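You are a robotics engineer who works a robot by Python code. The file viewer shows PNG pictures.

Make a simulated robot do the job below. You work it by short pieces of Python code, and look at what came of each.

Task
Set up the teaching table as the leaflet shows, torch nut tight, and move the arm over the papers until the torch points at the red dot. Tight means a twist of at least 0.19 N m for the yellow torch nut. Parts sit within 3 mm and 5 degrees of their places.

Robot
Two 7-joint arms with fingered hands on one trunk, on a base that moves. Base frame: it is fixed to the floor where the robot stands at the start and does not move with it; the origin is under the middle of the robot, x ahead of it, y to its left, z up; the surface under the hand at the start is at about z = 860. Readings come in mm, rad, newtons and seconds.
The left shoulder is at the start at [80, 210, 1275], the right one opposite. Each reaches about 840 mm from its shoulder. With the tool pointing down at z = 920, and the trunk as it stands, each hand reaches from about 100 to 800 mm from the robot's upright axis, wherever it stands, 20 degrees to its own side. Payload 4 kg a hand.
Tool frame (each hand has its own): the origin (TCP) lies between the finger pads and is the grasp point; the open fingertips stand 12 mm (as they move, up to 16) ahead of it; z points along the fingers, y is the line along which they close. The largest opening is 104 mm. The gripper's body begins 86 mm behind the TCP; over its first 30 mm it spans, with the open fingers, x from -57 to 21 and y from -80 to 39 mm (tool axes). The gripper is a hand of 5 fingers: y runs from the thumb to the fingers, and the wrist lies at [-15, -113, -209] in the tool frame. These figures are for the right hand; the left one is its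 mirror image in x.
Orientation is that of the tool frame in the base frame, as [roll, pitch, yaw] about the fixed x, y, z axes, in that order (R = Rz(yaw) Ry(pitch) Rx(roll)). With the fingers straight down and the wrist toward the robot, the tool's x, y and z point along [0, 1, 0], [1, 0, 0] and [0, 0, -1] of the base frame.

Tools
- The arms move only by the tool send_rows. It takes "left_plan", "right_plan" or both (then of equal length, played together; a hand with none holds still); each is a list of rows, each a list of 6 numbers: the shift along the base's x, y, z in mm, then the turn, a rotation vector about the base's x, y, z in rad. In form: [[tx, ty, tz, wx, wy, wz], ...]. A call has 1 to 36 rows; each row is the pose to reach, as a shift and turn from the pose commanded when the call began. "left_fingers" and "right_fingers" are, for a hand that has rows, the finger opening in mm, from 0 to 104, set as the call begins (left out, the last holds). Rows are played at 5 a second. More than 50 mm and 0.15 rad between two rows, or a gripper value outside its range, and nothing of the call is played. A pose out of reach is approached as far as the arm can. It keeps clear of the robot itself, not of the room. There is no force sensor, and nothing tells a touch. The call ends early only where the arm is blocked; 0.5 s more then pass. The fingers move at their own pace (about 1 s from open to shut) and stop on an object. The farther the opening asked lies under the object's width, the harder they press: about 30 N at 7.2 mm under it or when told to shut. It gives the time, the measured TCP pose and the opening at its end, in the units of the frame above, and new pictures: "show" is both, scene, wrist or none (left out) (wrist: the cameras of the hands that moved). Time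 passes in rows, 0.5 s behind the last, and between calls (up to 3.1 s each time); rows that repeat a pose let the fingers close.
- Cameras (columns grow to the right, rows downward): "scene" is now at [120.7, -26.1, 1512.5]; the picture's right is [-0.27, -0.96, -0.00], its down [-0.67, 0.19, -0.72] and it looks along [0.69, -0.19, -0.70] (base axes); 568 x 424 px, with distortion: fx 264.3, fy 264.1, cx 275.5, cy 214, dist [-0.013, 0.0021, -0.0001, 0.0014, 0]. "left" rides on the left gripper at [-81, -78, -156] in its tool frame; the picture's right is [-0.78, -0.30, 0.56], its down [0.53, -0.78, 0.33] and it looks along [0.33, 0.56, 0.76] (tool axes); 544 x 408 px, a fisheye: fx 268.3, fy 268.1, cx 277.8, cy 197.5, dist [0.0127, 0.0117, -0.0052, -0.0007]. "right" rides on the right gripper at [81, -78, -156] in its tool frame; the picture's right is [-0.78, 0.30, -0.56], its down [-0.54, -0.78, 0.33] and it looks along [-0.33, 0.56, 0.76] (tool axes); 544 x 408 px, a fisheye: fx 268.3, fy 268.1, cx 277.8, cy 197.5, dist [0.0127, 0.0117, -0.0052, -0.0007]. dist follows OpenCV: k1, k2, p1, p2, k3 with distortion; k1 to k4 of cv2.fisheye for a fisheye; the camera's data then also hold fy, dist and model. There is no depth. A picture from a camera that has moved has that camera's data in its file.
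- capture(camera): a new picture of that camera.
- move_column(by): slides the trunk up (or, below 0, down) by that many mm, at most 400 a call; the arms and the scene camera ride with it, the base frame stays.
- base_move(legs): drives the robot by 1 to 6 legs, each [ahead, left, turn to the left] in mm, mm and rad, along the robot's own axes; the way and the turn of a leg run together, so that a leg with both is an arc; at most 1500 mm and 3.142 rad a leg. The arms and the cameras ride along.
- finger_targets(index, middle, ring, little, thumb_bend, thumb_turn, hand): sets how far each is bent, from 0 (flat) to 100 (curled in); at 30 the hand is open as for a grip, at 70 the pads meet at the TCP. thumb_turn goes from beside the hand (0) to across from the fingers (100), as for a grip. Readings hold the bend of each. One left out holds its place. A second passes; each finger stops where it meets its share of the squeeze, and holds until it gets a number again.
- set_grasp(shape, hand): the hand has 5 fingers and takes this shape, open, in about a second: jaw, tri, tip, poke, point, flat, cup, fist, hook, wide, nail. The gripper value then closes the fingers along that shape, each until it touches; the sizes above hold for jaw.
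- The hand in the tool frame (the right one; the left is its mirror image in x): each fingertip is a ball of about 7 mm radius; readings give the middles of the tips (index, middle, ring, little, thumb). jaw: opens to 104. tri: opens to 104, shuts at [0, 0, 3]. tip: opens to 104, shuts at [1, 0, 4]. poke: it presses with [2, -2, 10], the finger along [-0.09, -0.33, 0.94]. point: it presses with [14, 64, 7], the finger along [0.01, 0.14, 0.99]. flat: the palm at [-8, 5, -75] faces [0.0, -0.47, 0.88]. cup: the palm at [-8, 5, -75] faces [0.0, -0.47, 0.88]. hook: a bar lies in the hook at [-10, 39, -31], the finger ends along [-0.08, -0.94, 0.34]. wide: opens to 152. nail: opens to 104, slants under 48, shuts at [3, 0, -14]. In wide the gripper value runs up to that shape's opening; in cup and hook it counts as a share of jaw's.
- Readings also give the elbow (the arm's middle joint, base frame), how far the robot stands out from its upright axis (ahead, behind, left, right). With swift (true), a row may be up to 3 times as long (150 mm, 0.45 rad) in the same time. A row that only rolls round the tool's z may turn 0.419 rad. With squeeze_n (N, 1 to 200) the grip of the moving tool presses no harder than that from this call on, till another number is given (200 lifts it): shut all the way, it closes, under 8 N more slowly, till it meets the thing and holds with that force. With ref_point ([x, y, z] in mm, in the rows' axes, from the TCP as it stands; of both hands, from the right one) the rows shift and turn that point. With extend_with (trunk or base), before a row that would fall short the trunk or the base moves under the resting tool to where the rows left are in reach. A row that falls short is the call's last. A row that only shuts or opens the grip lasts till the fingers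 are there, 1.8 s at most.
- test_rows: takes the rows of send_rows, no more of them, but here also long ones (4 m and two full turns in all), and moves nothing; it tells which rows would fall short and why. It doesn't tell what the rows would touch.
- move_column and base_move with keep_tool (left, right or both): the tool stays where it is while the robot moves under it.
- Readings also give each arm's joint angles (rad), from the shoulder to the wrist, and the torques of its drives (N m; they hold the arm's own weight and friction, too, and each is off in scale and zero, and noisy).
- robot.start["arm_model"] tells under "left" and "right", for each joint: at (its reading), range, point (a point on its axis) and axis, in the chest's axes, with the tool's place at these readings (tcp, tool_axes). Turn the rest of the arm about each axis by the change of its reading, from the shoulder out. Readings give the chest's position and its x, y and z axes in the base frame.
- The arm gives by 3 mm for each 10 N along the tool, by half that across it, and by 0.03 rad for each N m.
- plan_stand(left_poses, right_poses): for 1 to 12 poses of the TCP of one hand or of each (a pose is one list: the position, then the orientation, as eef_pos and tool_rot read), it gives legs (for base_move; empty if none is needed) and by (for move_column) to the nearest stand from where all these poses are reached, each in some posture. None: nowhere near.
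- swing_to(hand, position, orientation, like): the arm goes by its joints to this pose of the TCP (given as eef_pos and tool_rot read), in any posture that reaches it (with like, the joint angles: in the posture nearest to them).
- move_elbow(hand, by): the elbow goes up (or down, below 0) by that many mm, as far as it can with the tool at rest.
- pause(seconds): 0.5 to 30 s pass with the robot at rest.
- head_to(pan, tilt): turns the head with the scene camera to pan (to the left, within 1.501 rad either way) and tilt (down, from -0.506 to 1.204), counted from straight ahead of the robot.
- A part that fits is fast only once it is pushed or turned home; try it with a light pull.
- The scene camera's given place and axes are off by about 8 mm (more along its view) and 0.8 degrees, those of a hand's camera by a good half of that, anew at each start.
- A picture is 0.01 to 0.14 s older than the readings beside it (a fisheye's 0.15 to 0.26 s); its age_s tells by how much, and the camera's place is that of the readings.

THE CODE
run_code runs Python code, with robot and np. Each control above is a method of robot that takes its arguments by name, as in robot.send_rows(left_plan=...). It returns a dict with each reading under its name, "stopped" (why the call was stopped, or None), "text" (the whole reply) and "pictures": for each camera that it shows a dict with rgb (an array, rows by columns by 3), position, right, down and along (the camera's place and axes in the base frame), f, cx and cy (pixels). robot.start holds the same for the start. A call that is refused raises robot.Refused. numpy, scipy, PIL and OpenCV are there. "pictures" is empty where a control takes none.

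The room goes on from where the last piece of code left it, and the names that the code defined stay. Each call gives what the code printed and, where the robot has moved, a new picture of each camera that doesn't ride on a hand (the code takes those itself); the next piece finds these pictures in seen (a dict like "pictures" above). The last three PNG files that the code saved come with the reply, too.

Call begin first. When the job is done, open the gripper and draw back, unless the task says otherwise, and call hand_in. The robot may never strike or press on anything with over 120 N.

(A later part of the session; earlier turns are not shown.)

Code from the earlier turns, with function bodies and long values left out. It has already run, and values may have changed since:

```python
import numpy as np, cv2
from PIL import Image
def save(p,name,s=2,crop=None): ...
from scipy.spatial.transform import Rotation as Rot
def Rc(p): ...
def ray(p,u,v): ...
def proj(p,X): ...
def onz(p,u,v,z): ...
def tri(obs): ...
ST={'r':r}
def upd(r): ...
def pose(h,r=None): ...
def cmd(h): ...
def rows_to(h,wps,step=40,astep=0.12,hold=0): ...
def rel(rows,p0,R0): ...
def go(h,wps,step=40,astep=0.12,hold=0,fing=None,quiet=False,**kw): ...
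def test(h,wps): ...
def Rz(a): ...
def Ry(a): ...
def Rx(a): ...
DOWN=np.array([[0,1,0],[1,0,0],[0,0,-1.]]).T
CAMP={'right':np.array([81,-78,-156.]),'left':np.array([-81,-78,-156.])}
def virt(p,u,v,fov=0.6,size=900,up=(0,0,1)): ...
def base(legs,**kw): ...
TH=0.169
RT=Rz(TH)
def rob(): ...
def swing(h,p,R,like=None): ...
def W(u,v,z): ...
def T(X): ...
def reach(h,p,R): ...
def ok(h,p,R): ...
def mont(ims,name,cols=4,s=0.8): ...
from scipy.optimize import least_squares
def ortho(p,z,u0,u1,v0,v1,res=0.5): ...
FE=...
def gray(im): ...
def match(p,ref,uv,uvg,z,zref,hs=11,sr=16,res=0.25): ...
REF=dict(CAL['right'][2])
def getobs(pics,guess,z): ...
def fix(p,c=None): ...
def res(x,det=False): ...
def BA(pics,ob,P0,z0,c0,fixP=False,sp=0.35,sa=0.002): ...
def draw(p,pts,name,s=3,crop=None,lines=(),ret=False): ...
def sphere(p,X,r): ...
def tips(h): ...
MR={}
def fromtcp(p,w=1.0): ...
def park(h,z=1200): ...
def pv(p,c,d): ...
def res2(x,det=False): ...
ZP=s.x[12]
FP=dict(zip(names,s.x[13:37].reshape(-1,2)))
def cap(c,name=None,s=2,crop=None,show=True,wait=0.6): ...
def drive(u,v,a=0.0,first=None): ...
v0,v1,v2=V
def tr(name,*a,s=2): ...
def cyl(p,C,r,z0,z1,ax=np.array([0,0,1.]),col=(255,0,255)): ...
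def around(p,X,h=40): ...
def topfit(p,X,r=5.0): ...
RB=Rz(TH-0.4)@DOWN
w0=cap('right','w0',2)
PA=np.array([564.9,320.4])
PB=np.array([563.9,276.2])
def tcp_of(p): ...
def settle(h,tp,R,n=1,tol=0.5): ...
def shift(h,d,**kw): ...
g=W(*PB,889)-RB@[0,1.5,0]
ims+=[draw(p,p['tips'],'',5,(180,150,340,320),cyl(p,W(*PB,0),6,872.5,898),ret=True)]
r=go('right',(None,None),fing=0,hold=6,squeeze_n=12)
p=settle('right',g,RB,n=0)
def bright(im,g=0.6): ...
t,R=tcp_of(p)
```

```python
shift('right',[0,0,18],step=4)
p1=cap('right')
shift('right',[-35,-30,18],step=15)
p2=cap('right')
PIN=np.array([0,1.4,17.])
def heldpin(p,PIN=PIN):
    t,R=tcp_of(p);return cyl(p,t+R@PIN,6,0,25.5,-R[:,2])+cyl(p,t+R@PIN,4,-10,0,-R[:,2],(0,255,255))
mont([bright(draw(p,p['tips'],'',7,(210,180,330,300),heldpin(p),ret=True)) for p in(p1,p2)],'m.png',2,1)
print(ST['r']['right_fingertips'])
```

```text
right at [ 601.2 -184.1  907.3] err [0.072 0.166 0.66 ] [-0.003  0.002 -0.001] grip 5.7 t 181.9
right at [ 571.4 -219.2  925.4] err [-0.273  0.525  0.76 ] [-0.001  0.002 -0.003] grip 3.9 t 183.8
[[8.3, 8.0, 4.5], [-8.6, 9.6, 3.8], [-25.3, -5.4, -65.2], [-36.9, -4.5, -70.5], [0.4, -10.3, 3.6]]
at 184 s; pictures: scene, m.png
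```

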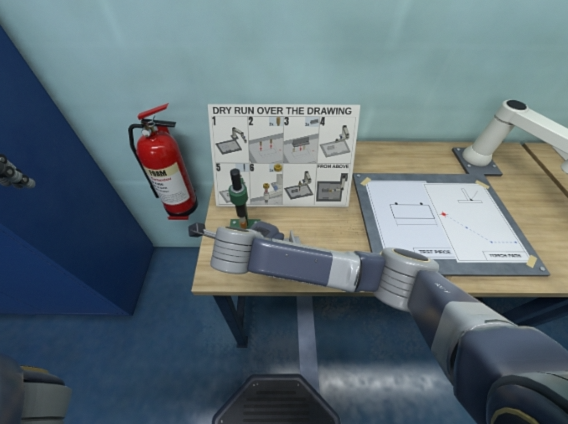

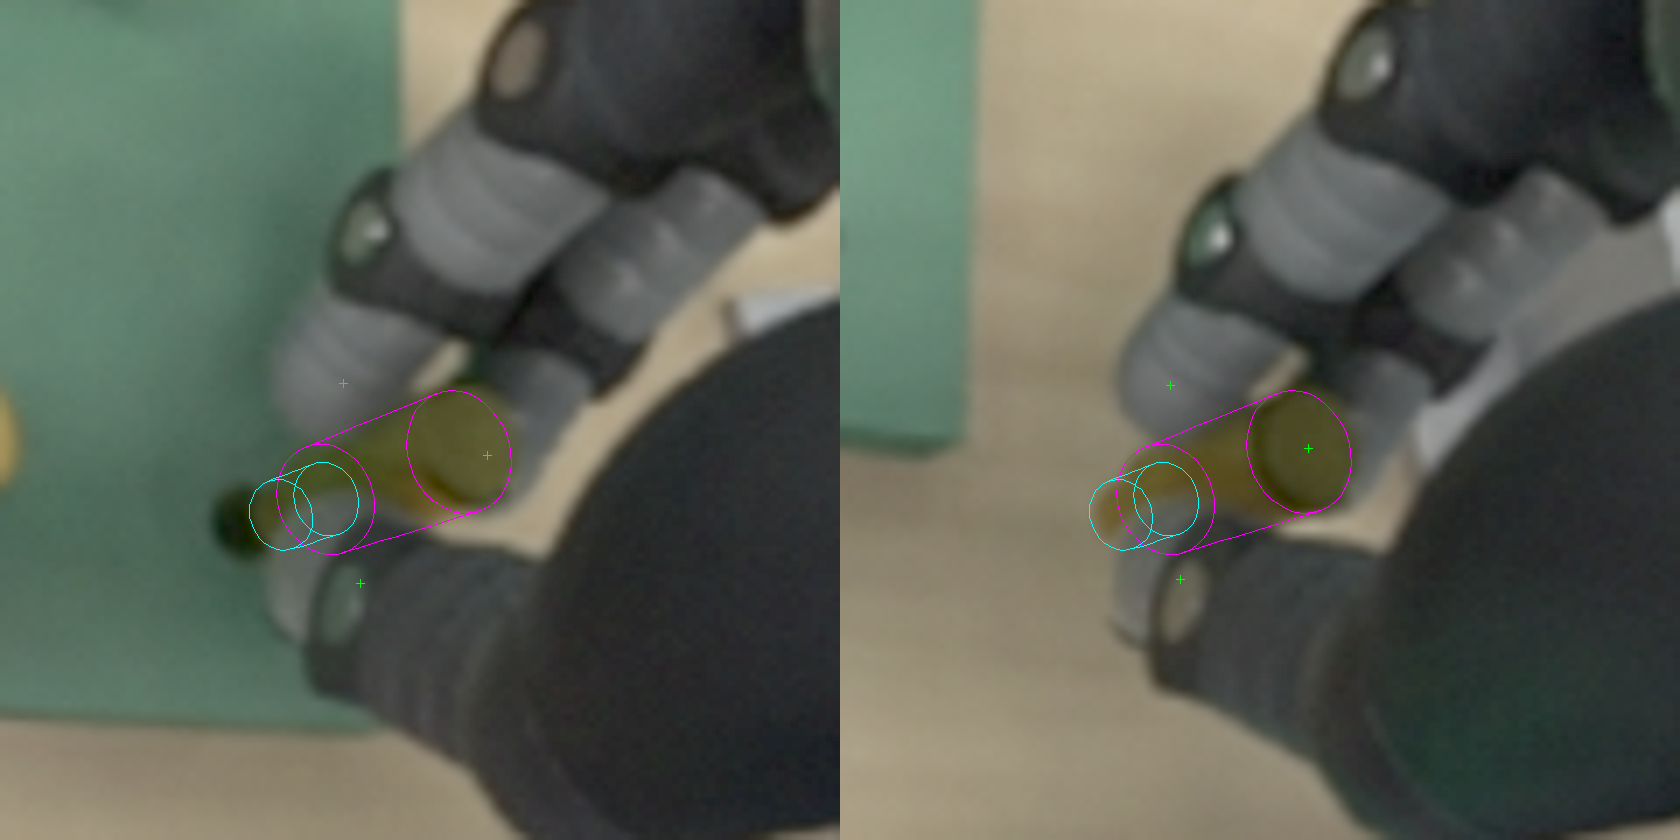

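```python
p1B=p1
def locate(p,sr=6,feats=None,thr=0.85,verbose=True):
    # refine the camera pose against the plate's marks
    ob=[]
    for n,uv in FE.items():
        if feats and n not in feats: continue
        px,sc=match(p,REF,uv,FP[n],ZP,868,sr=sr)
        if sc>thr: ob.append((n,px))
    X=np.array([W(*FP[n],ZP) for n,_ in ob]);PX=np.array([a for _,a in ob])
    t=tcp_of(p)[0]
    def mv(d):
        q=dict(p);Rd=Rot.from_rotvec(d[3:]).as_matrix()
        q['position']=t+Rd@(p['position']-t)+d[:3];q['right'],q['down'],q['along']=(Rd@Rc(p)).T
        q['raw']=(t+Rd@(p['raw'][0]-t)+d[:3],Rd@p['raw'][1]);return q
    s=least_squares(lambda d:np.r_[((proj(mv(d),X)-PX)/0.25).ravel(),d[:2]/2,d[2]/0.7,d[3:]/0.002],np.zeros(6),loss='soft_l1',x_scale='jac')
    if verbose: print('locate',[n for n,_ in ob],'d',s.x[:3]@RT,s.x[3:],'res',np.abs(proj(mv(s.x),X)-PX).max().round(2))
    return mv(s.x)
RH=Rz(TH-0.1)@DOWN
H2=W(*FP['h2'],ZP);H1=W(*FP['h1'],ZP)
go('right',[(W(520,220,985),RB),(W(600,-150,985),RH),(H2-RH@PIN+[0,0,45],RH)],step=35)
go('right',(H2-RH@PIN+[0,0,18],RH),step=10)
def pinlook(H):
    p=locate(cap('right'));t,R=tcp_of(p)
    tip=t+R@(PIN+[0,0,10]);print('tip-hole',(tip-H)@RT,'tilt',R[:,2]@RT)
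    Image.fromarray(bright(draw(p,[H],'',8,(200,180,330,300),heldpin(p)+cyl(p,H,4,0,0,col=(0,255,0)),ret=True),.7)).save('c.png')
    return p,(tip-H)@RT
p,e=pinlook(H2);save(p,'w.png',2)
```

```text
right at [ 858.6 -680.4  933.7] err [-0.577  1.312  0.252] [ 0.001 -0.002  0.001] grip 0.3 t 189.3
right at [ 860.3 -680.7  906.4] err [ 1.123  1.012 -0.048] [ 0.    -0.002  0.003] grip 0.3 t 190.3
locate ['red', 'b1', 'h1', 'c1', 'c3', 'c4'] d [ 0.091  0.046 -0.167] [ 0. -0. -0.] res 0.07
tip-hole [1.352 0.912 7.803] tilt [ 0.002  0.001 -1.   ]
at 191 s; pictures: scene, c.png, w.png
```

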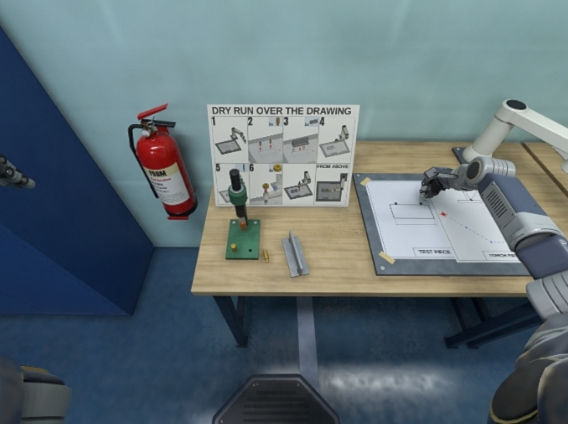

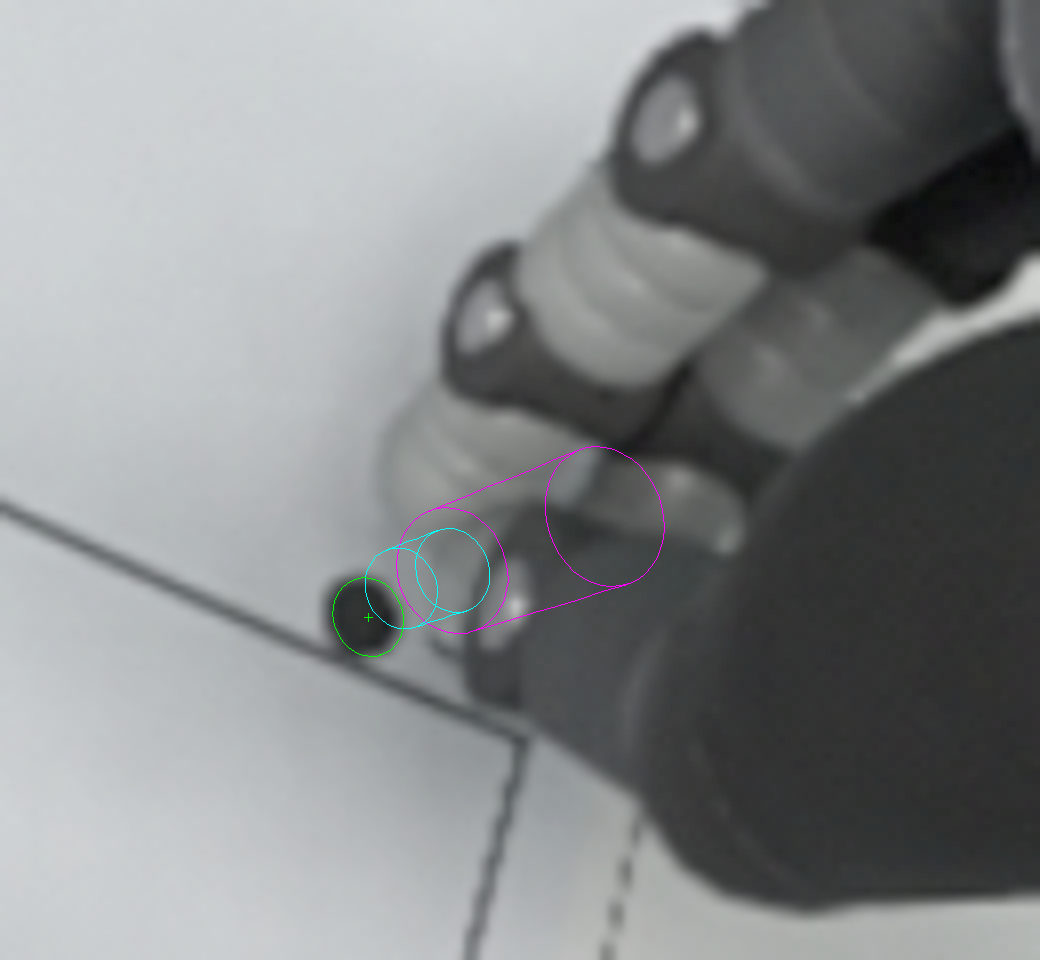

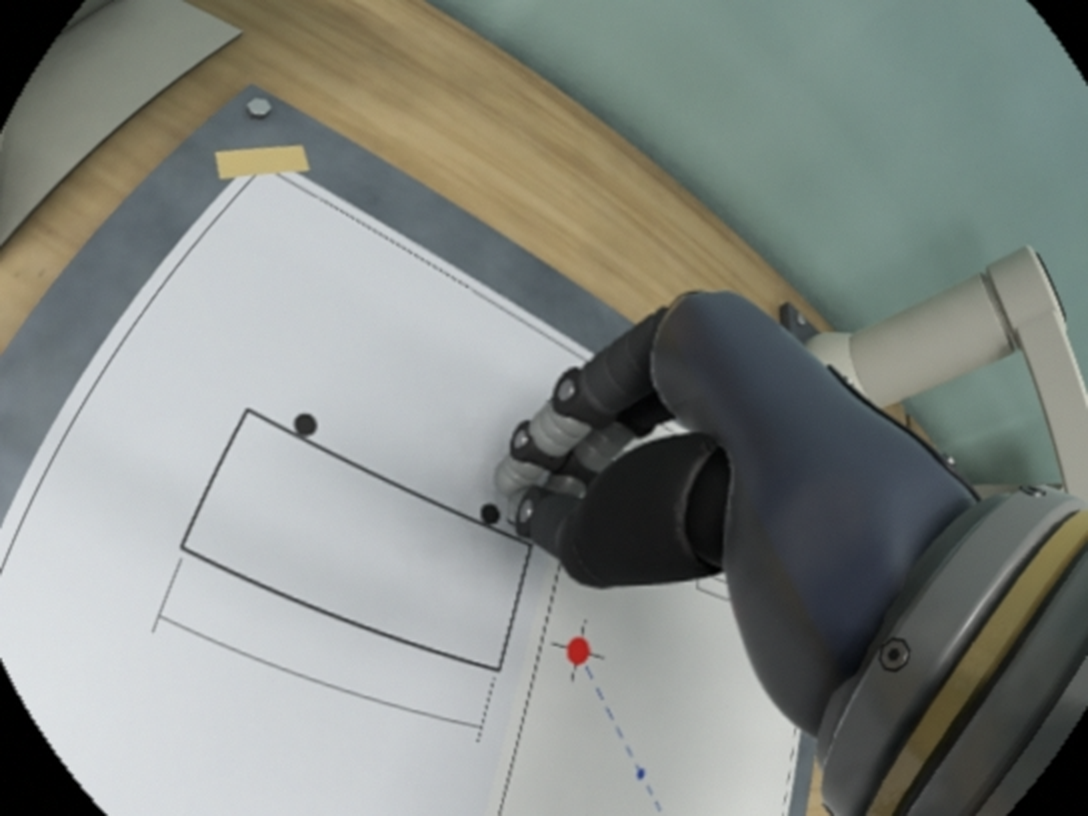

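```python
go('right',[(W(733,-257,960),RH),(W(600,-100,990),Rz(TH+0.3)@DOWN),(W(540,160,970),Rz(TH+0.5)@DOWN)],fing=30)
x0=cap('right','x0',2)
go('right',[(W(530,190,940),Rz(TH-0.1)@DOWN)])
x1=cap('right','x1',2)
mont([draw(p,[],'',10,around(p,W(548,236,866),35),ret=True) for p in (x0,x1)],'m.png',2,1)
print(around(x0,W(548,236,866),35),around(x1,W(548,236,866),35))
```

```text
right at [ 599.7 -302.2  967.9] err [ 0.005  0.453 -2.1  ] [-0.002  0.003 -0.005] grip 29.8 t 195.0
right at [ 586.  -271.8  939.1] err [ 1.208  2.963 -0.9  ] [ 0.002  0.004 -0.002] grip 29.8 t 197.0
(np.int64(144), np.int64(164), np.int64(214), np.int64(234)) (np.int64(153), np.int64(191), np.int64(223), np.int64(261))
at 198 s; pictures: scene, x0.png, x1.png, m.png
```

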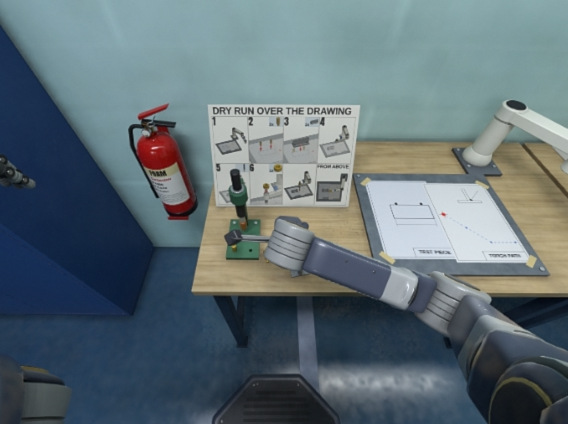

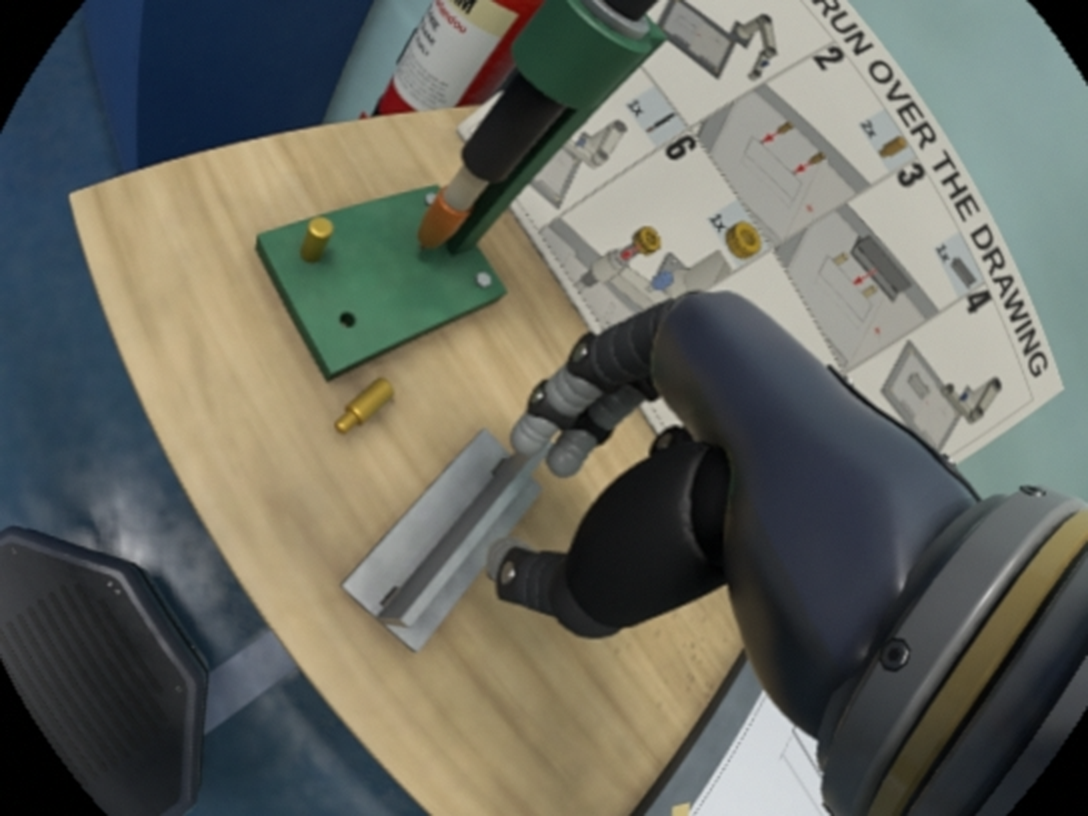

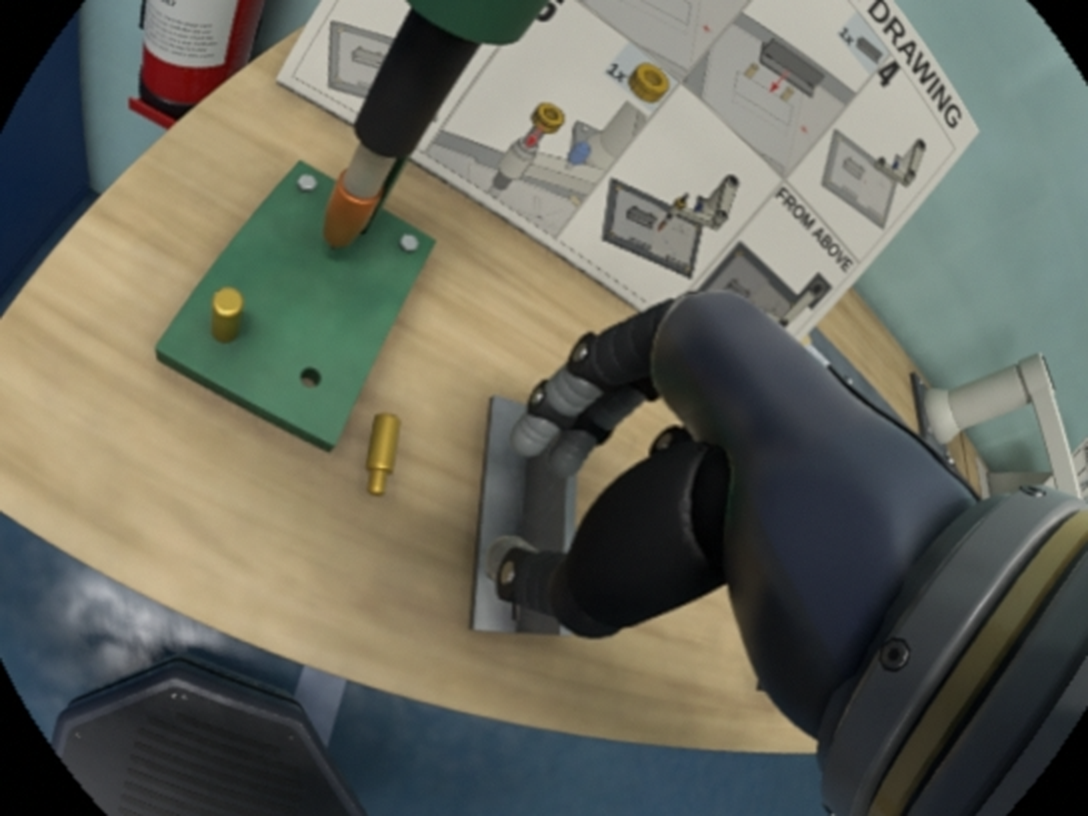

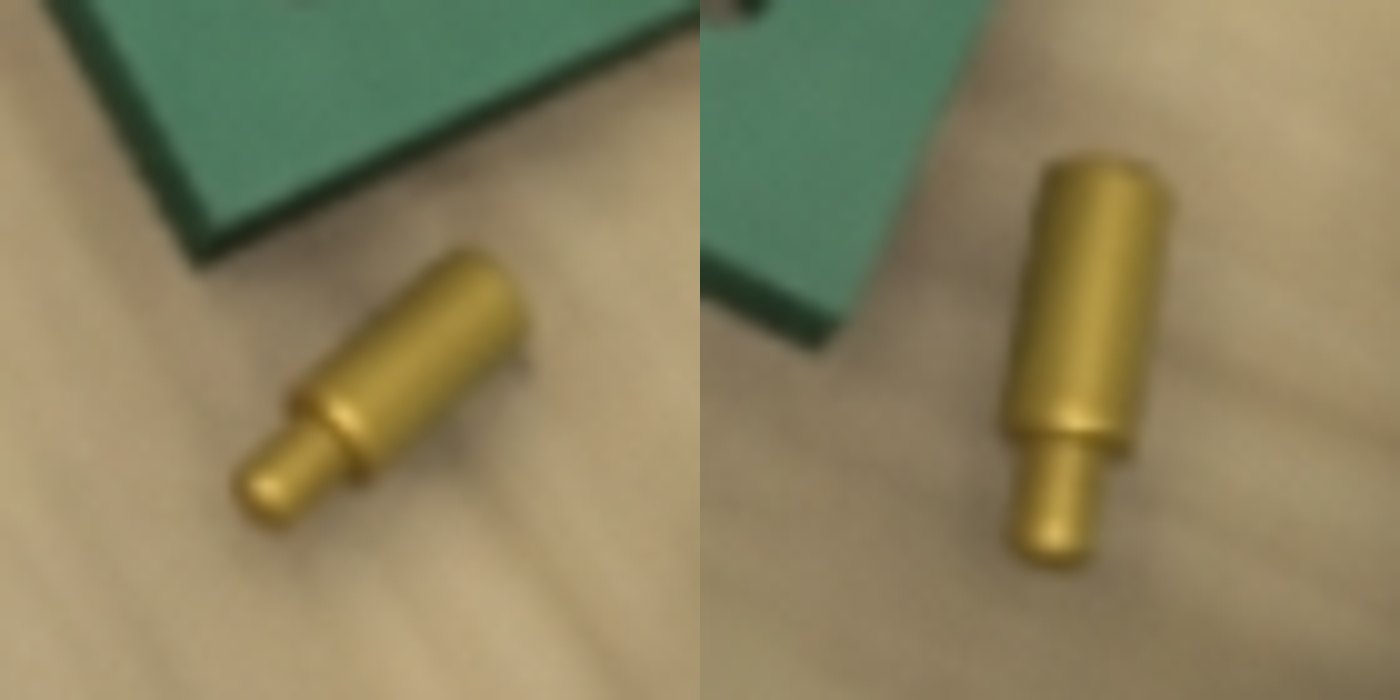

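```python
def pc(p,crop,s,x,y): return (p,crop[0]+x/s-.5,crop[1]+y/s-.5)
c0=around(x0,W(548,236,866),35);c1=around(x1,W(548,236,866),35)
for n,a,b in [('headend',(490,285),(1106-700,180)),('shoulder',(328,440),(1069-700,432)),('tipball',(270,492),(1052-700,535))]:
    X,e=tri([pc(x0,c0,10,*a),pc(x1,c1,10,*b)]);print(n,T(X),e,T(onz(*pc(x0,c0,10,*a),866)),T(onz(*pc(x1,c1,10,*b),866)))
X,e=tri([(x0,348/2-.25,319/2-.25),(x1,311/2-.25,377/2-.25)]);print('stand hole',T(X),e)
mont([bright(draw(q,[],'',10,(235,205,300,285),ret=True),.45) for q in (p1B,p2)],'m.png',2,1)
```

```text
headend [568.133 237.31  861.432] [array([ 0.1, -0. ]), array([-0.1,  0.1])] [565.783 236.53  866.   ] [566.228 238.033 866.   ]
shoulder [544.182 231.428 858.956] [array([ 0.6, -0.3]), array([-0.4,  0.6])] [540.658 230.461 866.   ] [542.556 232.583 866.   ]
tipball [534.706 229.595 859.954] [array([ 0.2, -0.1]), array([-0.1,  0.2])] [532.293 228.768 866.   ] [533.154 230.718 866.   ]
stand hole [565.73  277.594 868.394] [array([ 0., -0.]), array([-0.,  0.])]
at 198 s; pictures: m.png
```

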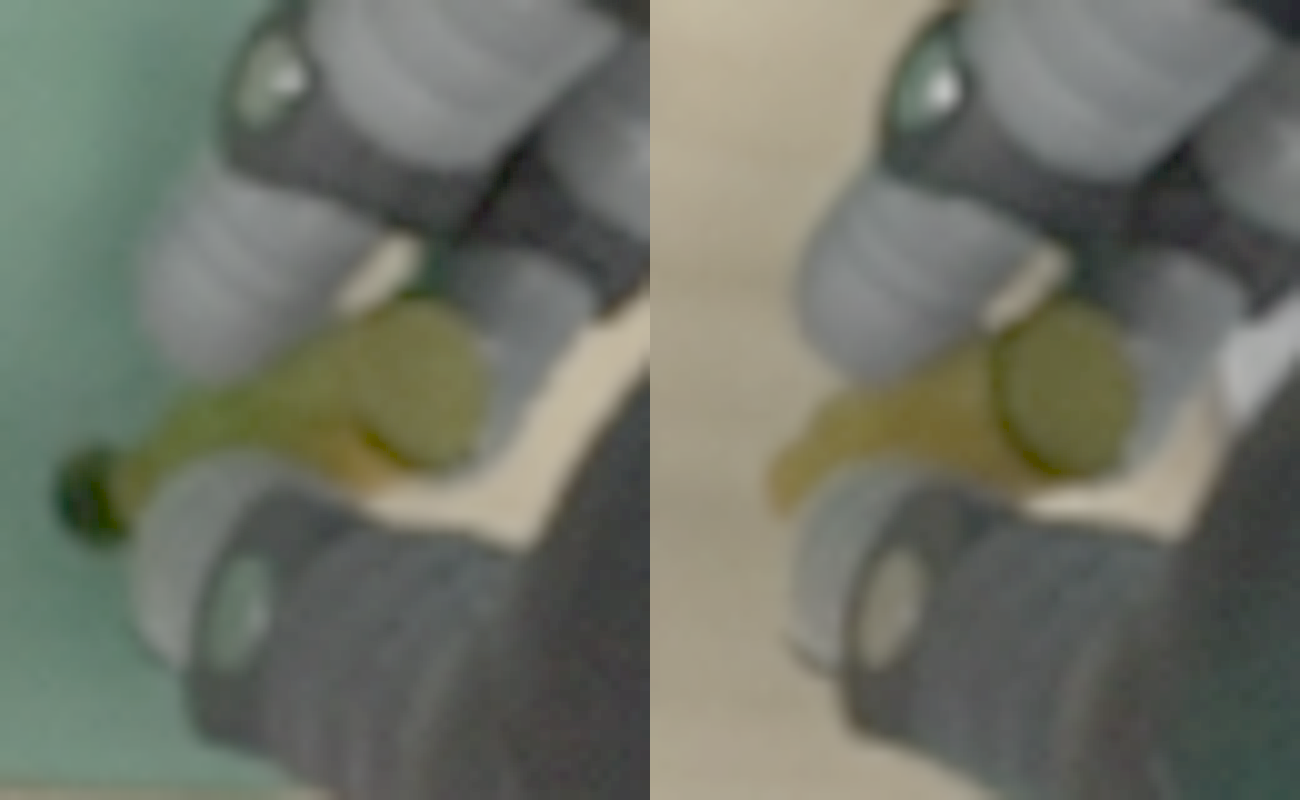

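```python
RA=Rz(TH-1.2)@DOWN
gA=W(*PA,889)-RA@[0,1.4,0]
pre=gA-RA@[45,0,0]
print(T(pre),reach('right',gA,RA))
if ok('right',gA,RA):
    go('right',[(W(510,230,960),Rz(TH-0.3)@DOWN),(pre+[0,0,50],RA),(pre+[0,0,2],RA)],step=25,fing=28)
    y0=cap('right','y0',2)
    print(ST['r']['right_joint angles'],T(ST['r']['right_elbow']))
    draw(y0,y0['tips'],'c.png',6,(150,150,330,320),cyl(y0,W(*PA,0),6,872.5,898))
```

```text
[522.451 305.399 889.   ] every row is in reach
right at [ 558.3 -161.1  891.7] err [0.359 1.178 0.7  ] [0.001 0.    0.002] grip 28.4 t 200.6
[-0.536, 1.094, -1.335, 0.773, 0.686, -1.901, 2.473] [ 407.567  111.538 1147.7  ]
at 201 s; pictures: scene, y0.png, c.png
```

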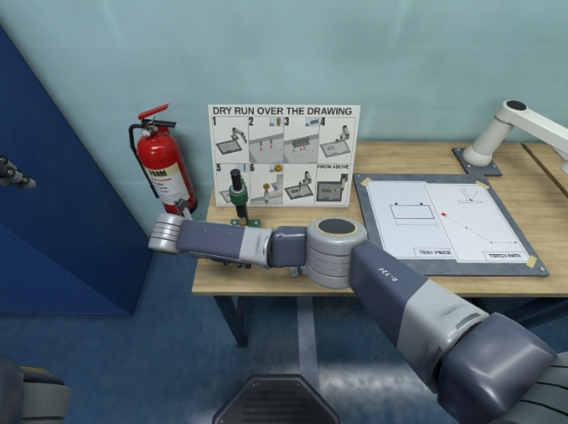

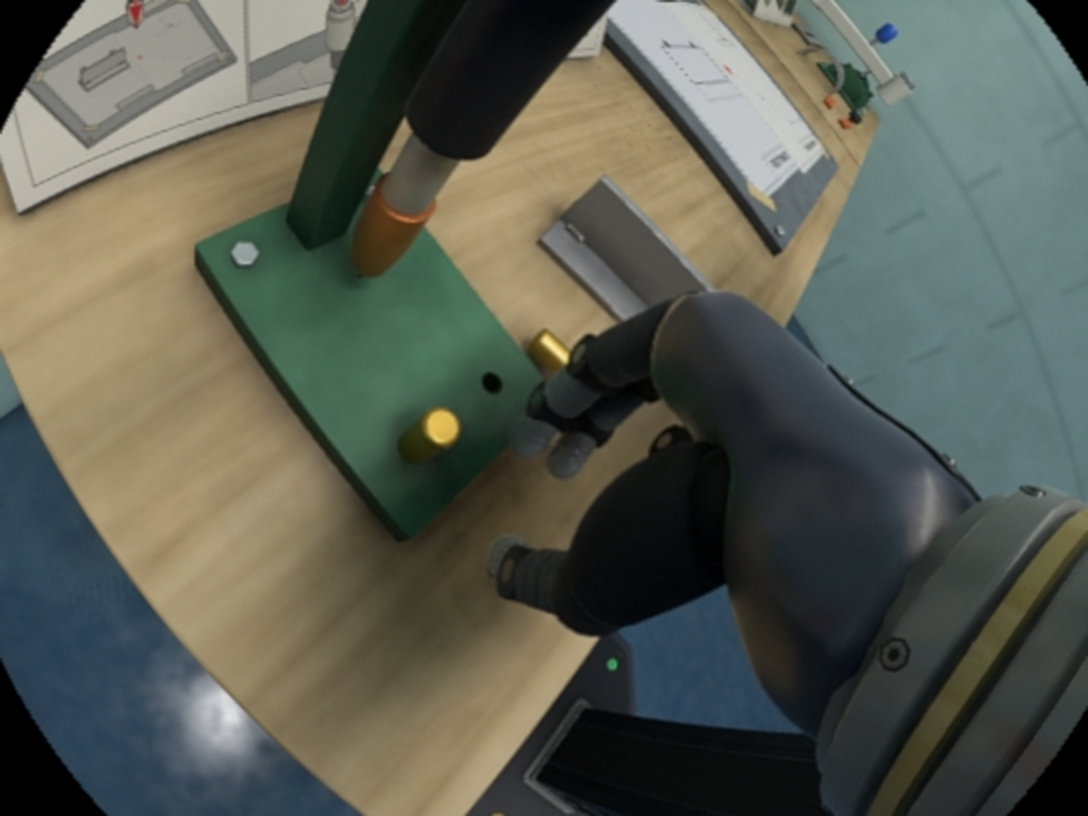

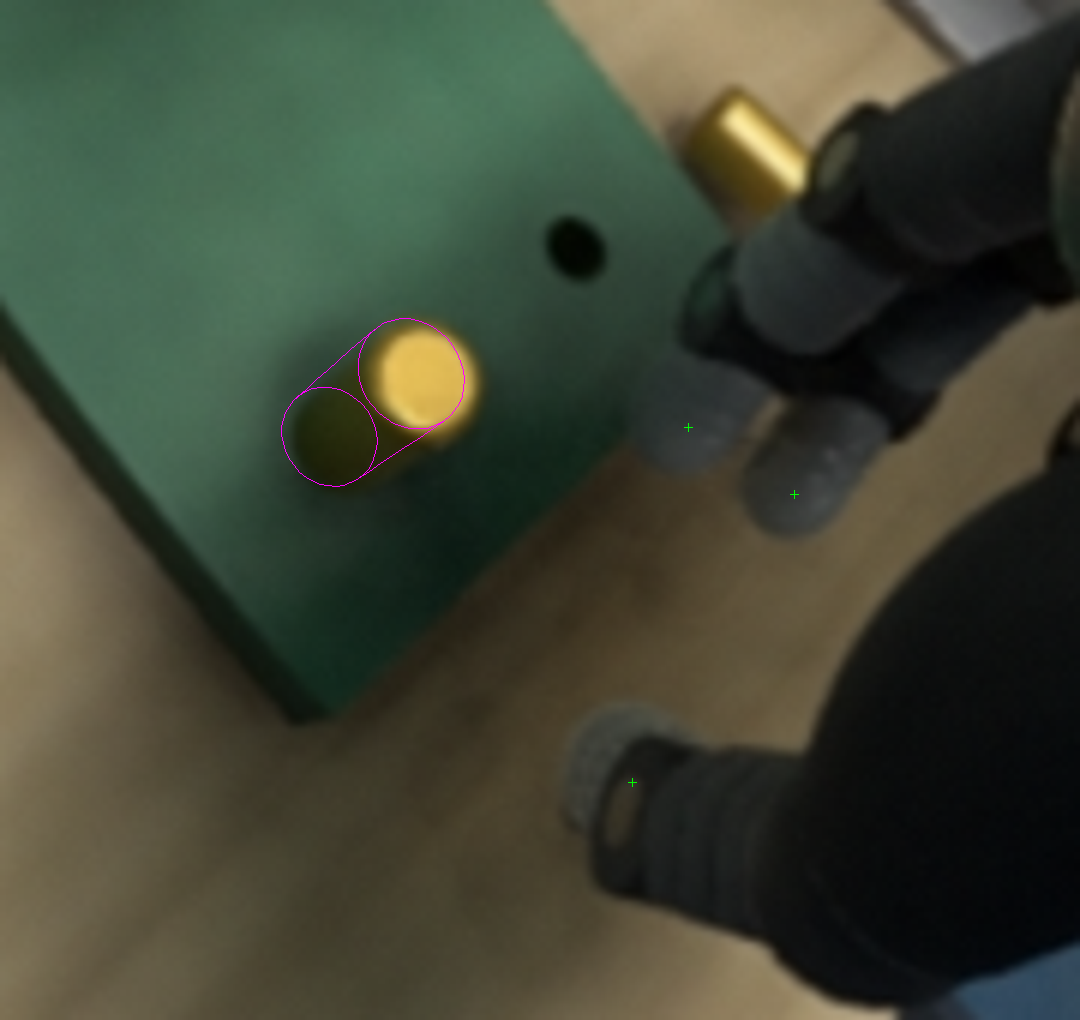

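```python
print(T(onz(y0,150+423/6-.5,150+380/6-.5,898)),T(onz(y0,150+336/6-.5,150+441/6-.5,872.5)))
PA2=T(onz(y0,150+423/6-.5,150+380/6-.5,898))[:2]*.5+.5*T(onz(y0,150+336/6-.5,150+441/6-.5,872.5))[:2]
gA=W(*PA2,889)-RA@[0,1.4,0]
go('right',(gA,RA),step=9)
p=settle('right',gA,RA,n=0)
t,R=tcp_of(p);print('pin in tool',(W(*PA2,872.5)-t)@R)
Image.fromarray(bright(draw(p,p['tips'],'',8,(210,180,330,300),cyl(p,W(*PA2,0),6,872.5,898),ret=True))).save('c.png')
```

```text
[563.622 319.866 898.   ] [564.02  320.166 872.5  ]
right at [ 595.5 -139.   890.2] err [-0.043  0.709  1.2  ] [0.001 0.    0.002] grip 28.4 t 203.3
settled err [-0.897 -0.292 -1.18 ] [-0.001 -0.001 -0.002] cmd off [0. 0. 0.]
pin in tool [-0.933  1.367 17.679]
at 204 s; pictures: scene, c.png
```

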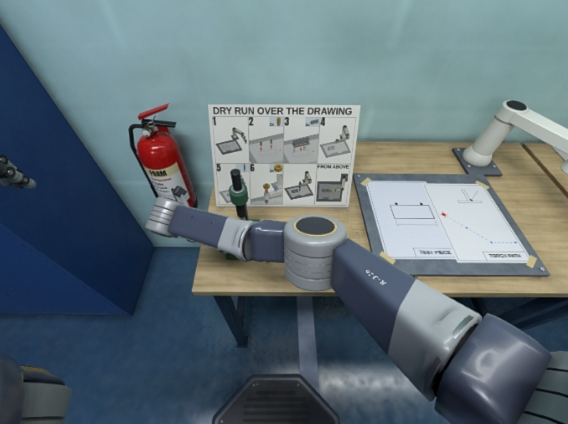

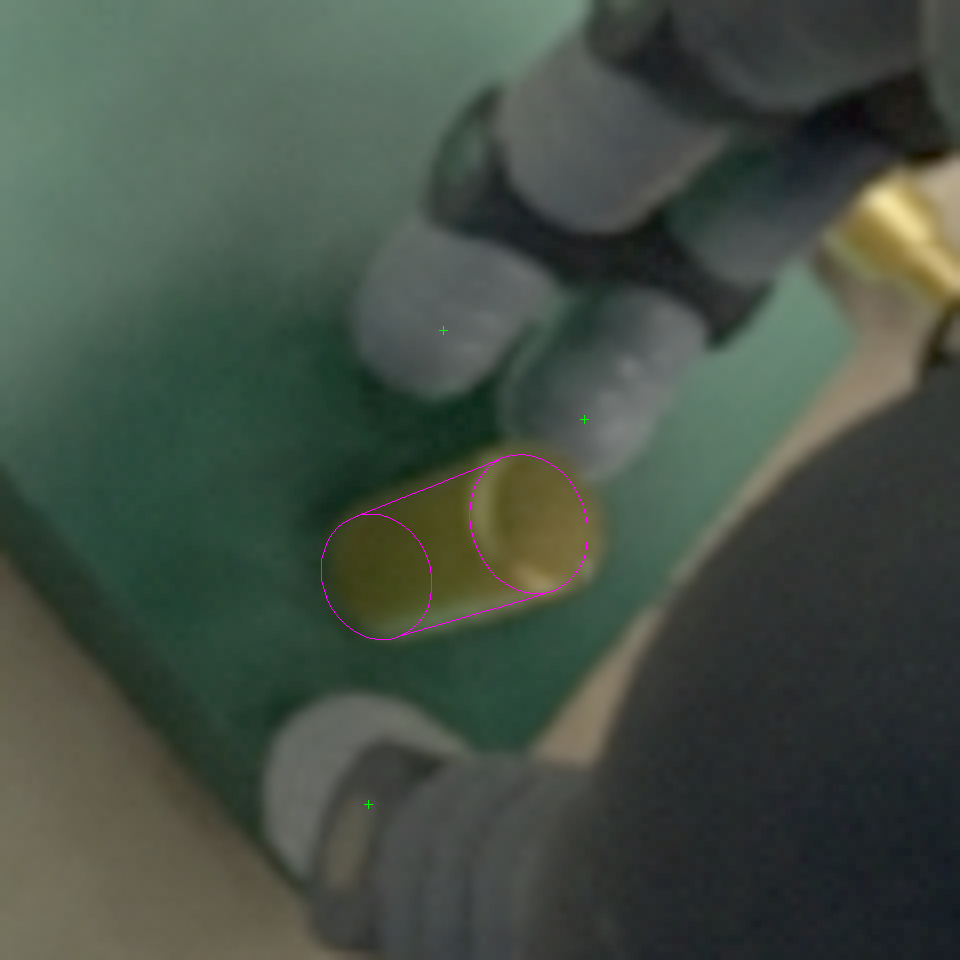

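```python
c,Rq=cmd('right');go('right',(c-RA@[1.8,0,0]-[0,0,1],Rq))
def zoom(p,L=(),s=7,crop=(225,195,315,295),g=.55): return bright(draw(p,[],'',s,crop,L,ret=True),g)
pa=cap('right');print('pin in tool',(W(*PA2,872.5)-tcp_of(pa)[0])@tcp_of(pa)[1])
r=go('right',(None,None),fing=6,hold=7,squeeze_n=10);print(r['right_fingertips'])
pb=cap('right')
shift('right',[0,0,5],step=2.5)
pc_=cap('right');print(ST['r']['right_fingertips'])
mont([zoom(p,heldpin(p),6) for p in(pa,pb,pc_)],'m.png',3,1)
```

```text
right at [ 595.7 -138.9  888.6] err [1.701 1.734 0.6  ] [0.002 0.001 0.002] grip 28.4 t 204.4
pin in tool [-0.08   0.85  16.819]
right at [ 595.8 -138.9  888.8] err [1.801 1.734 0.8  ] [0.001 0.    0.002] grip 7.0 t 208.1
[[8.8, 8.5, 3.4], [-9.3, 7.9, 3.1], [-24.2, -4.5, -65.1], [-35.9, -6.2, -69.8], [-0.5, -10.9, 2.1]]
right at [ 594.3 -140.3  893.2] err [0.301 0.334 0.2  ] [0.001 0.    0.002] grip 8.1 t 209.6
[[9.1, 7.7, 3.4], [-8.6, 8.4, 2.9], [-25.1, -5.3, -64.8], [-37.4, -5.4, -69.3], [-0.5, -10.0, 2.2]]
at 210 s; pictures: scene, m.png
```

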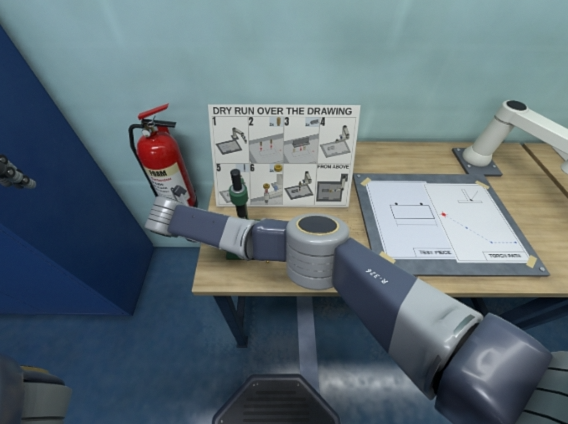

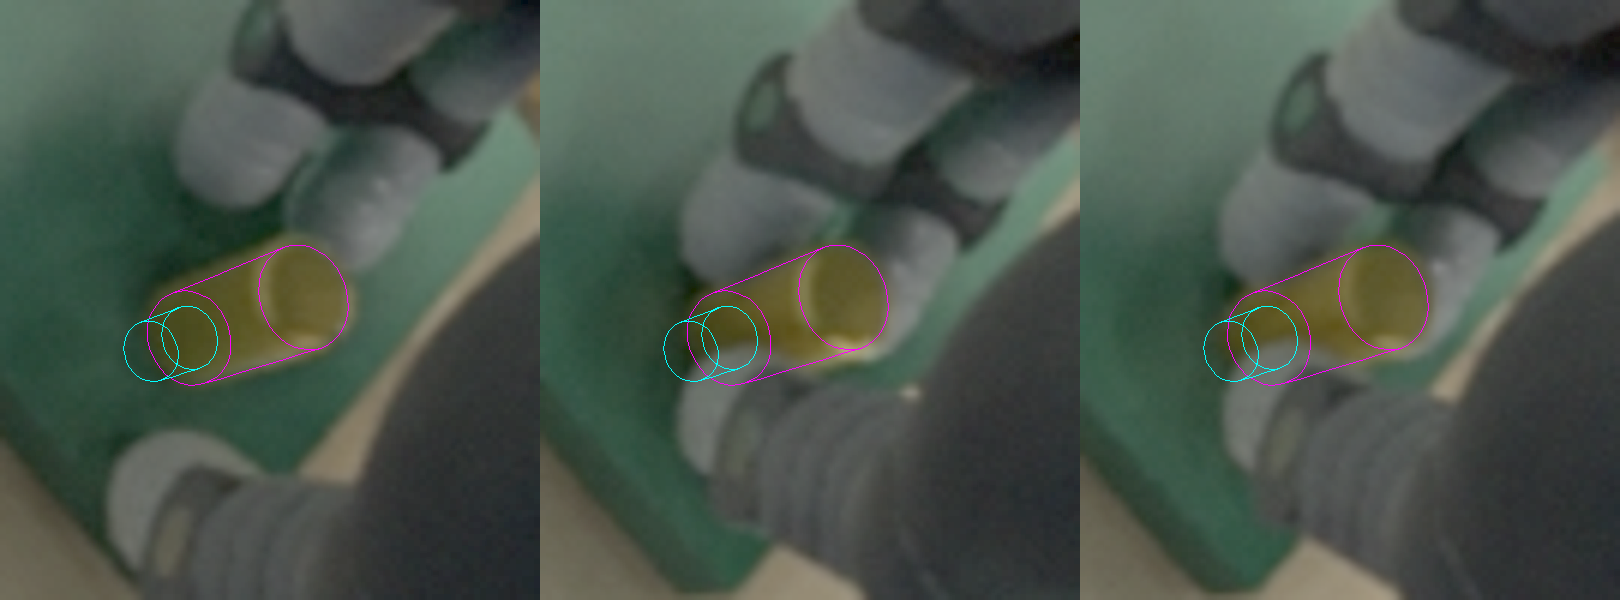

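```python
shift('right',[0,0,4.5],step=2.5)
ps=[]
for i in range(6):
    ps.append(cap('right',wait=1.5));print(ST['r']['right_grip_width'],ST['r']['right_fingertips'][:2],ST['r']['right_fingertips'][4])
mont([zoom(p,heldpin(p),6) for p in ps],'m.png',3,1)
```

```text
right at [ 593.5 -139.4  898.9] err [-0.499  1.234  1.4  ] [0.001 0.    0.002] grip 6.8 t 211.1
6.6 [[8.8, 7.9, 3.9], [-8.6, 9.3, 3.0]] [-0.1, -11.3, 1.2]
5.4 [[8.8, 7.9, 3.9], [-8.3, 7.3, 3.5]] [0.2, -12.2, 3.3]
4.1 [[8.8, 7.1, 4.7], [-8.8, 9.2, 3.8]] [0.4, -13.9, 3.1]
4.8 [[9.1, 8.1, 4.8], [-8.8, 9.2, 3.8]] [0.4, -13.9, 3.1]
5.1 [[9.1, 8.1, 4.8], [-8.8, 9.2, 3.8]] [0.4, -13.9, 3.1]
5.0 [[8.7, 9.0, 3.7], [-8.8, 9.2, 3.8]] [0.4, -13.9, 3.1]
at 220 s; pictures: scene, m.png
```

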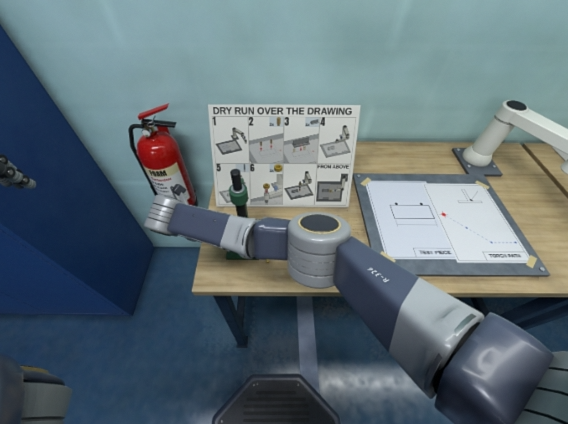

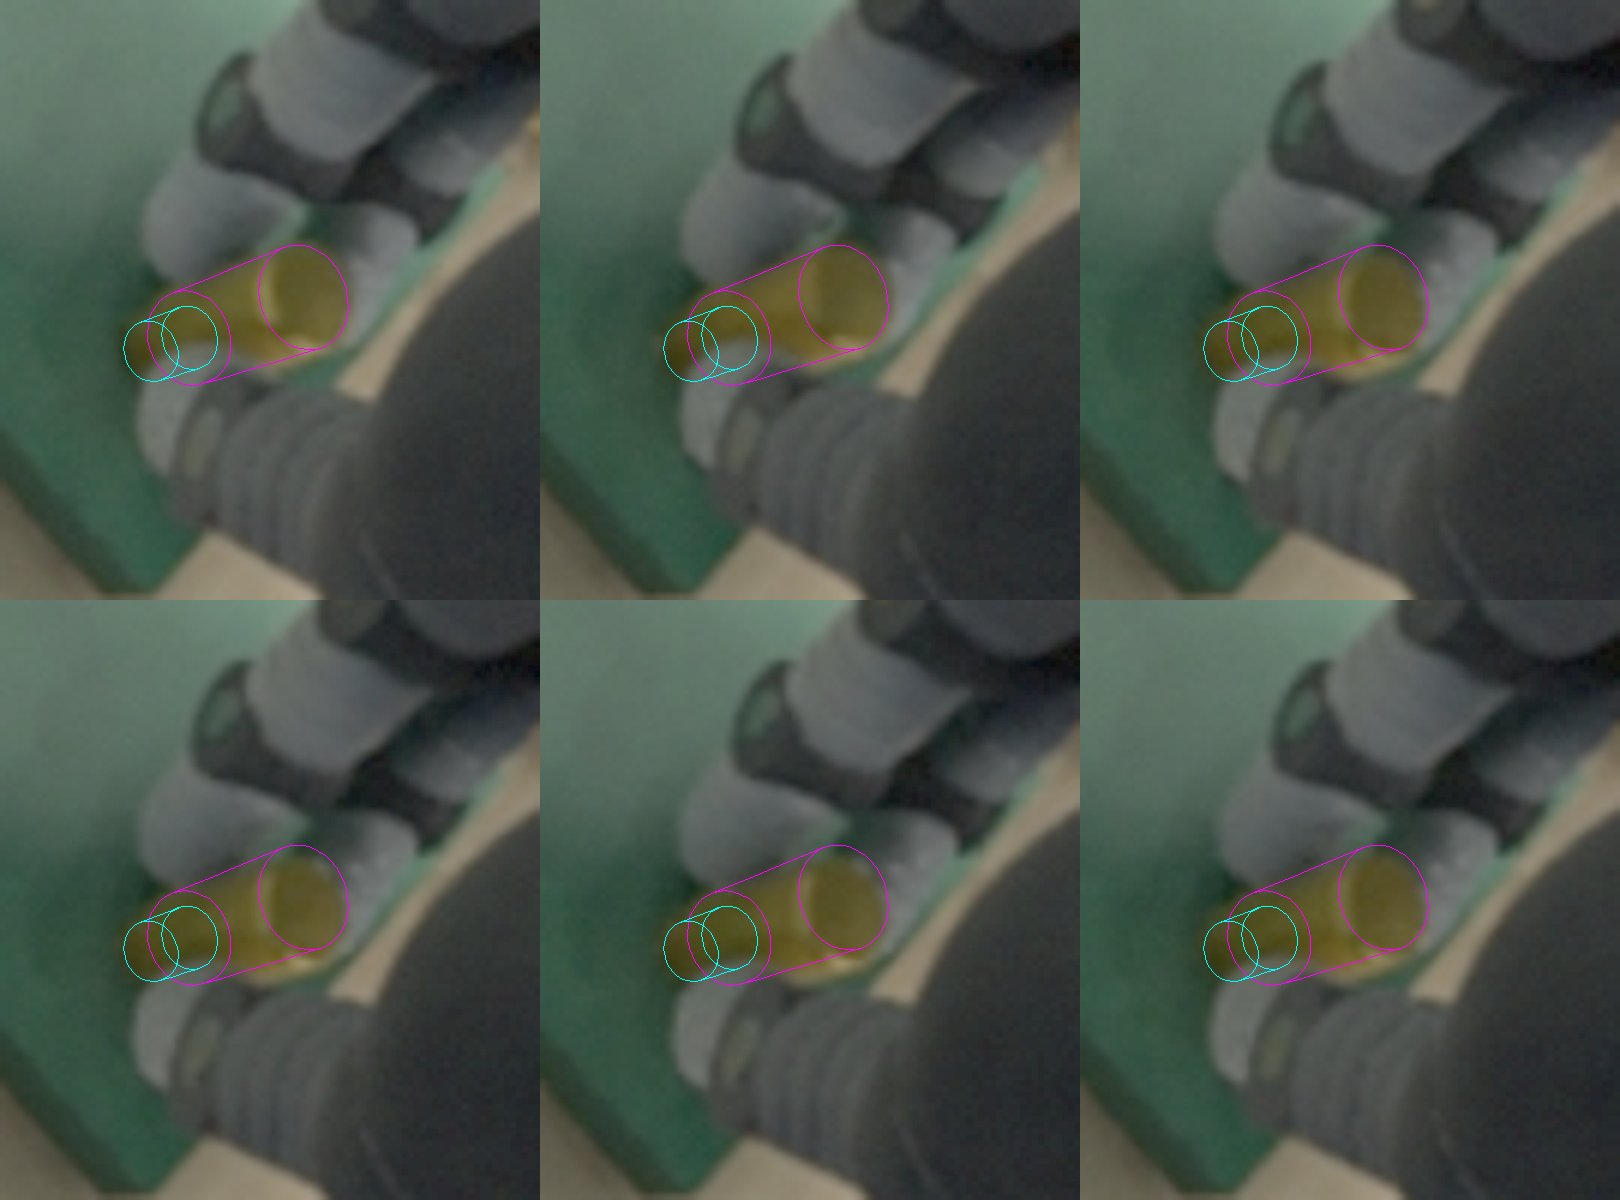

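```python
shift('right',[0,0,4],step=2)
ps=[]
for i in range(6):
    ps.append(cap('right',wait=1.5));print(ST['r']['right_grip_width'],ST['r']['right_fingertips'][:2],ST['r']['right_fingertips'][4])
mont([zoom(p,heldpin(p),6) for p in ps],'m.png',3,1)
```

```text
right at [ 595.7 -140.3  901.8] err [1.701 0.334 0.3  ] [0.002 0.001 0.002] grip 4.9 t 220.9
4.9 [[8.7, 9.0, 3.7], [-8.8, 9.2, 3.8]] [0.4, -13.9, 3.1]
4.9 [[8.7, 9.0, 3.7], [-8.8, 9.2, 3.8]] [0.4, -13.9, 3.1]
4.9 [[8.7, 9.0, 3.7], [-8.8, 9.2, 3.8]] [0.4, -13.9, 3.1]
4.9 [[8.7, 9.0, 3.7], [-8.8, 9.2, 3.8]] [0.4, -13.9, 3.1]
4.9 [[8.7, 9.0, 3.7], [-8.8, 9.2, 3.8]] [0.4, -13.9, 3.1]
4.9 [[8.7, 9.0, 3.7], [-8.8, 9.2, 3.8]] [0.4, -13.9, 3.1]
at 230 s; pictures: scene, m.png
```

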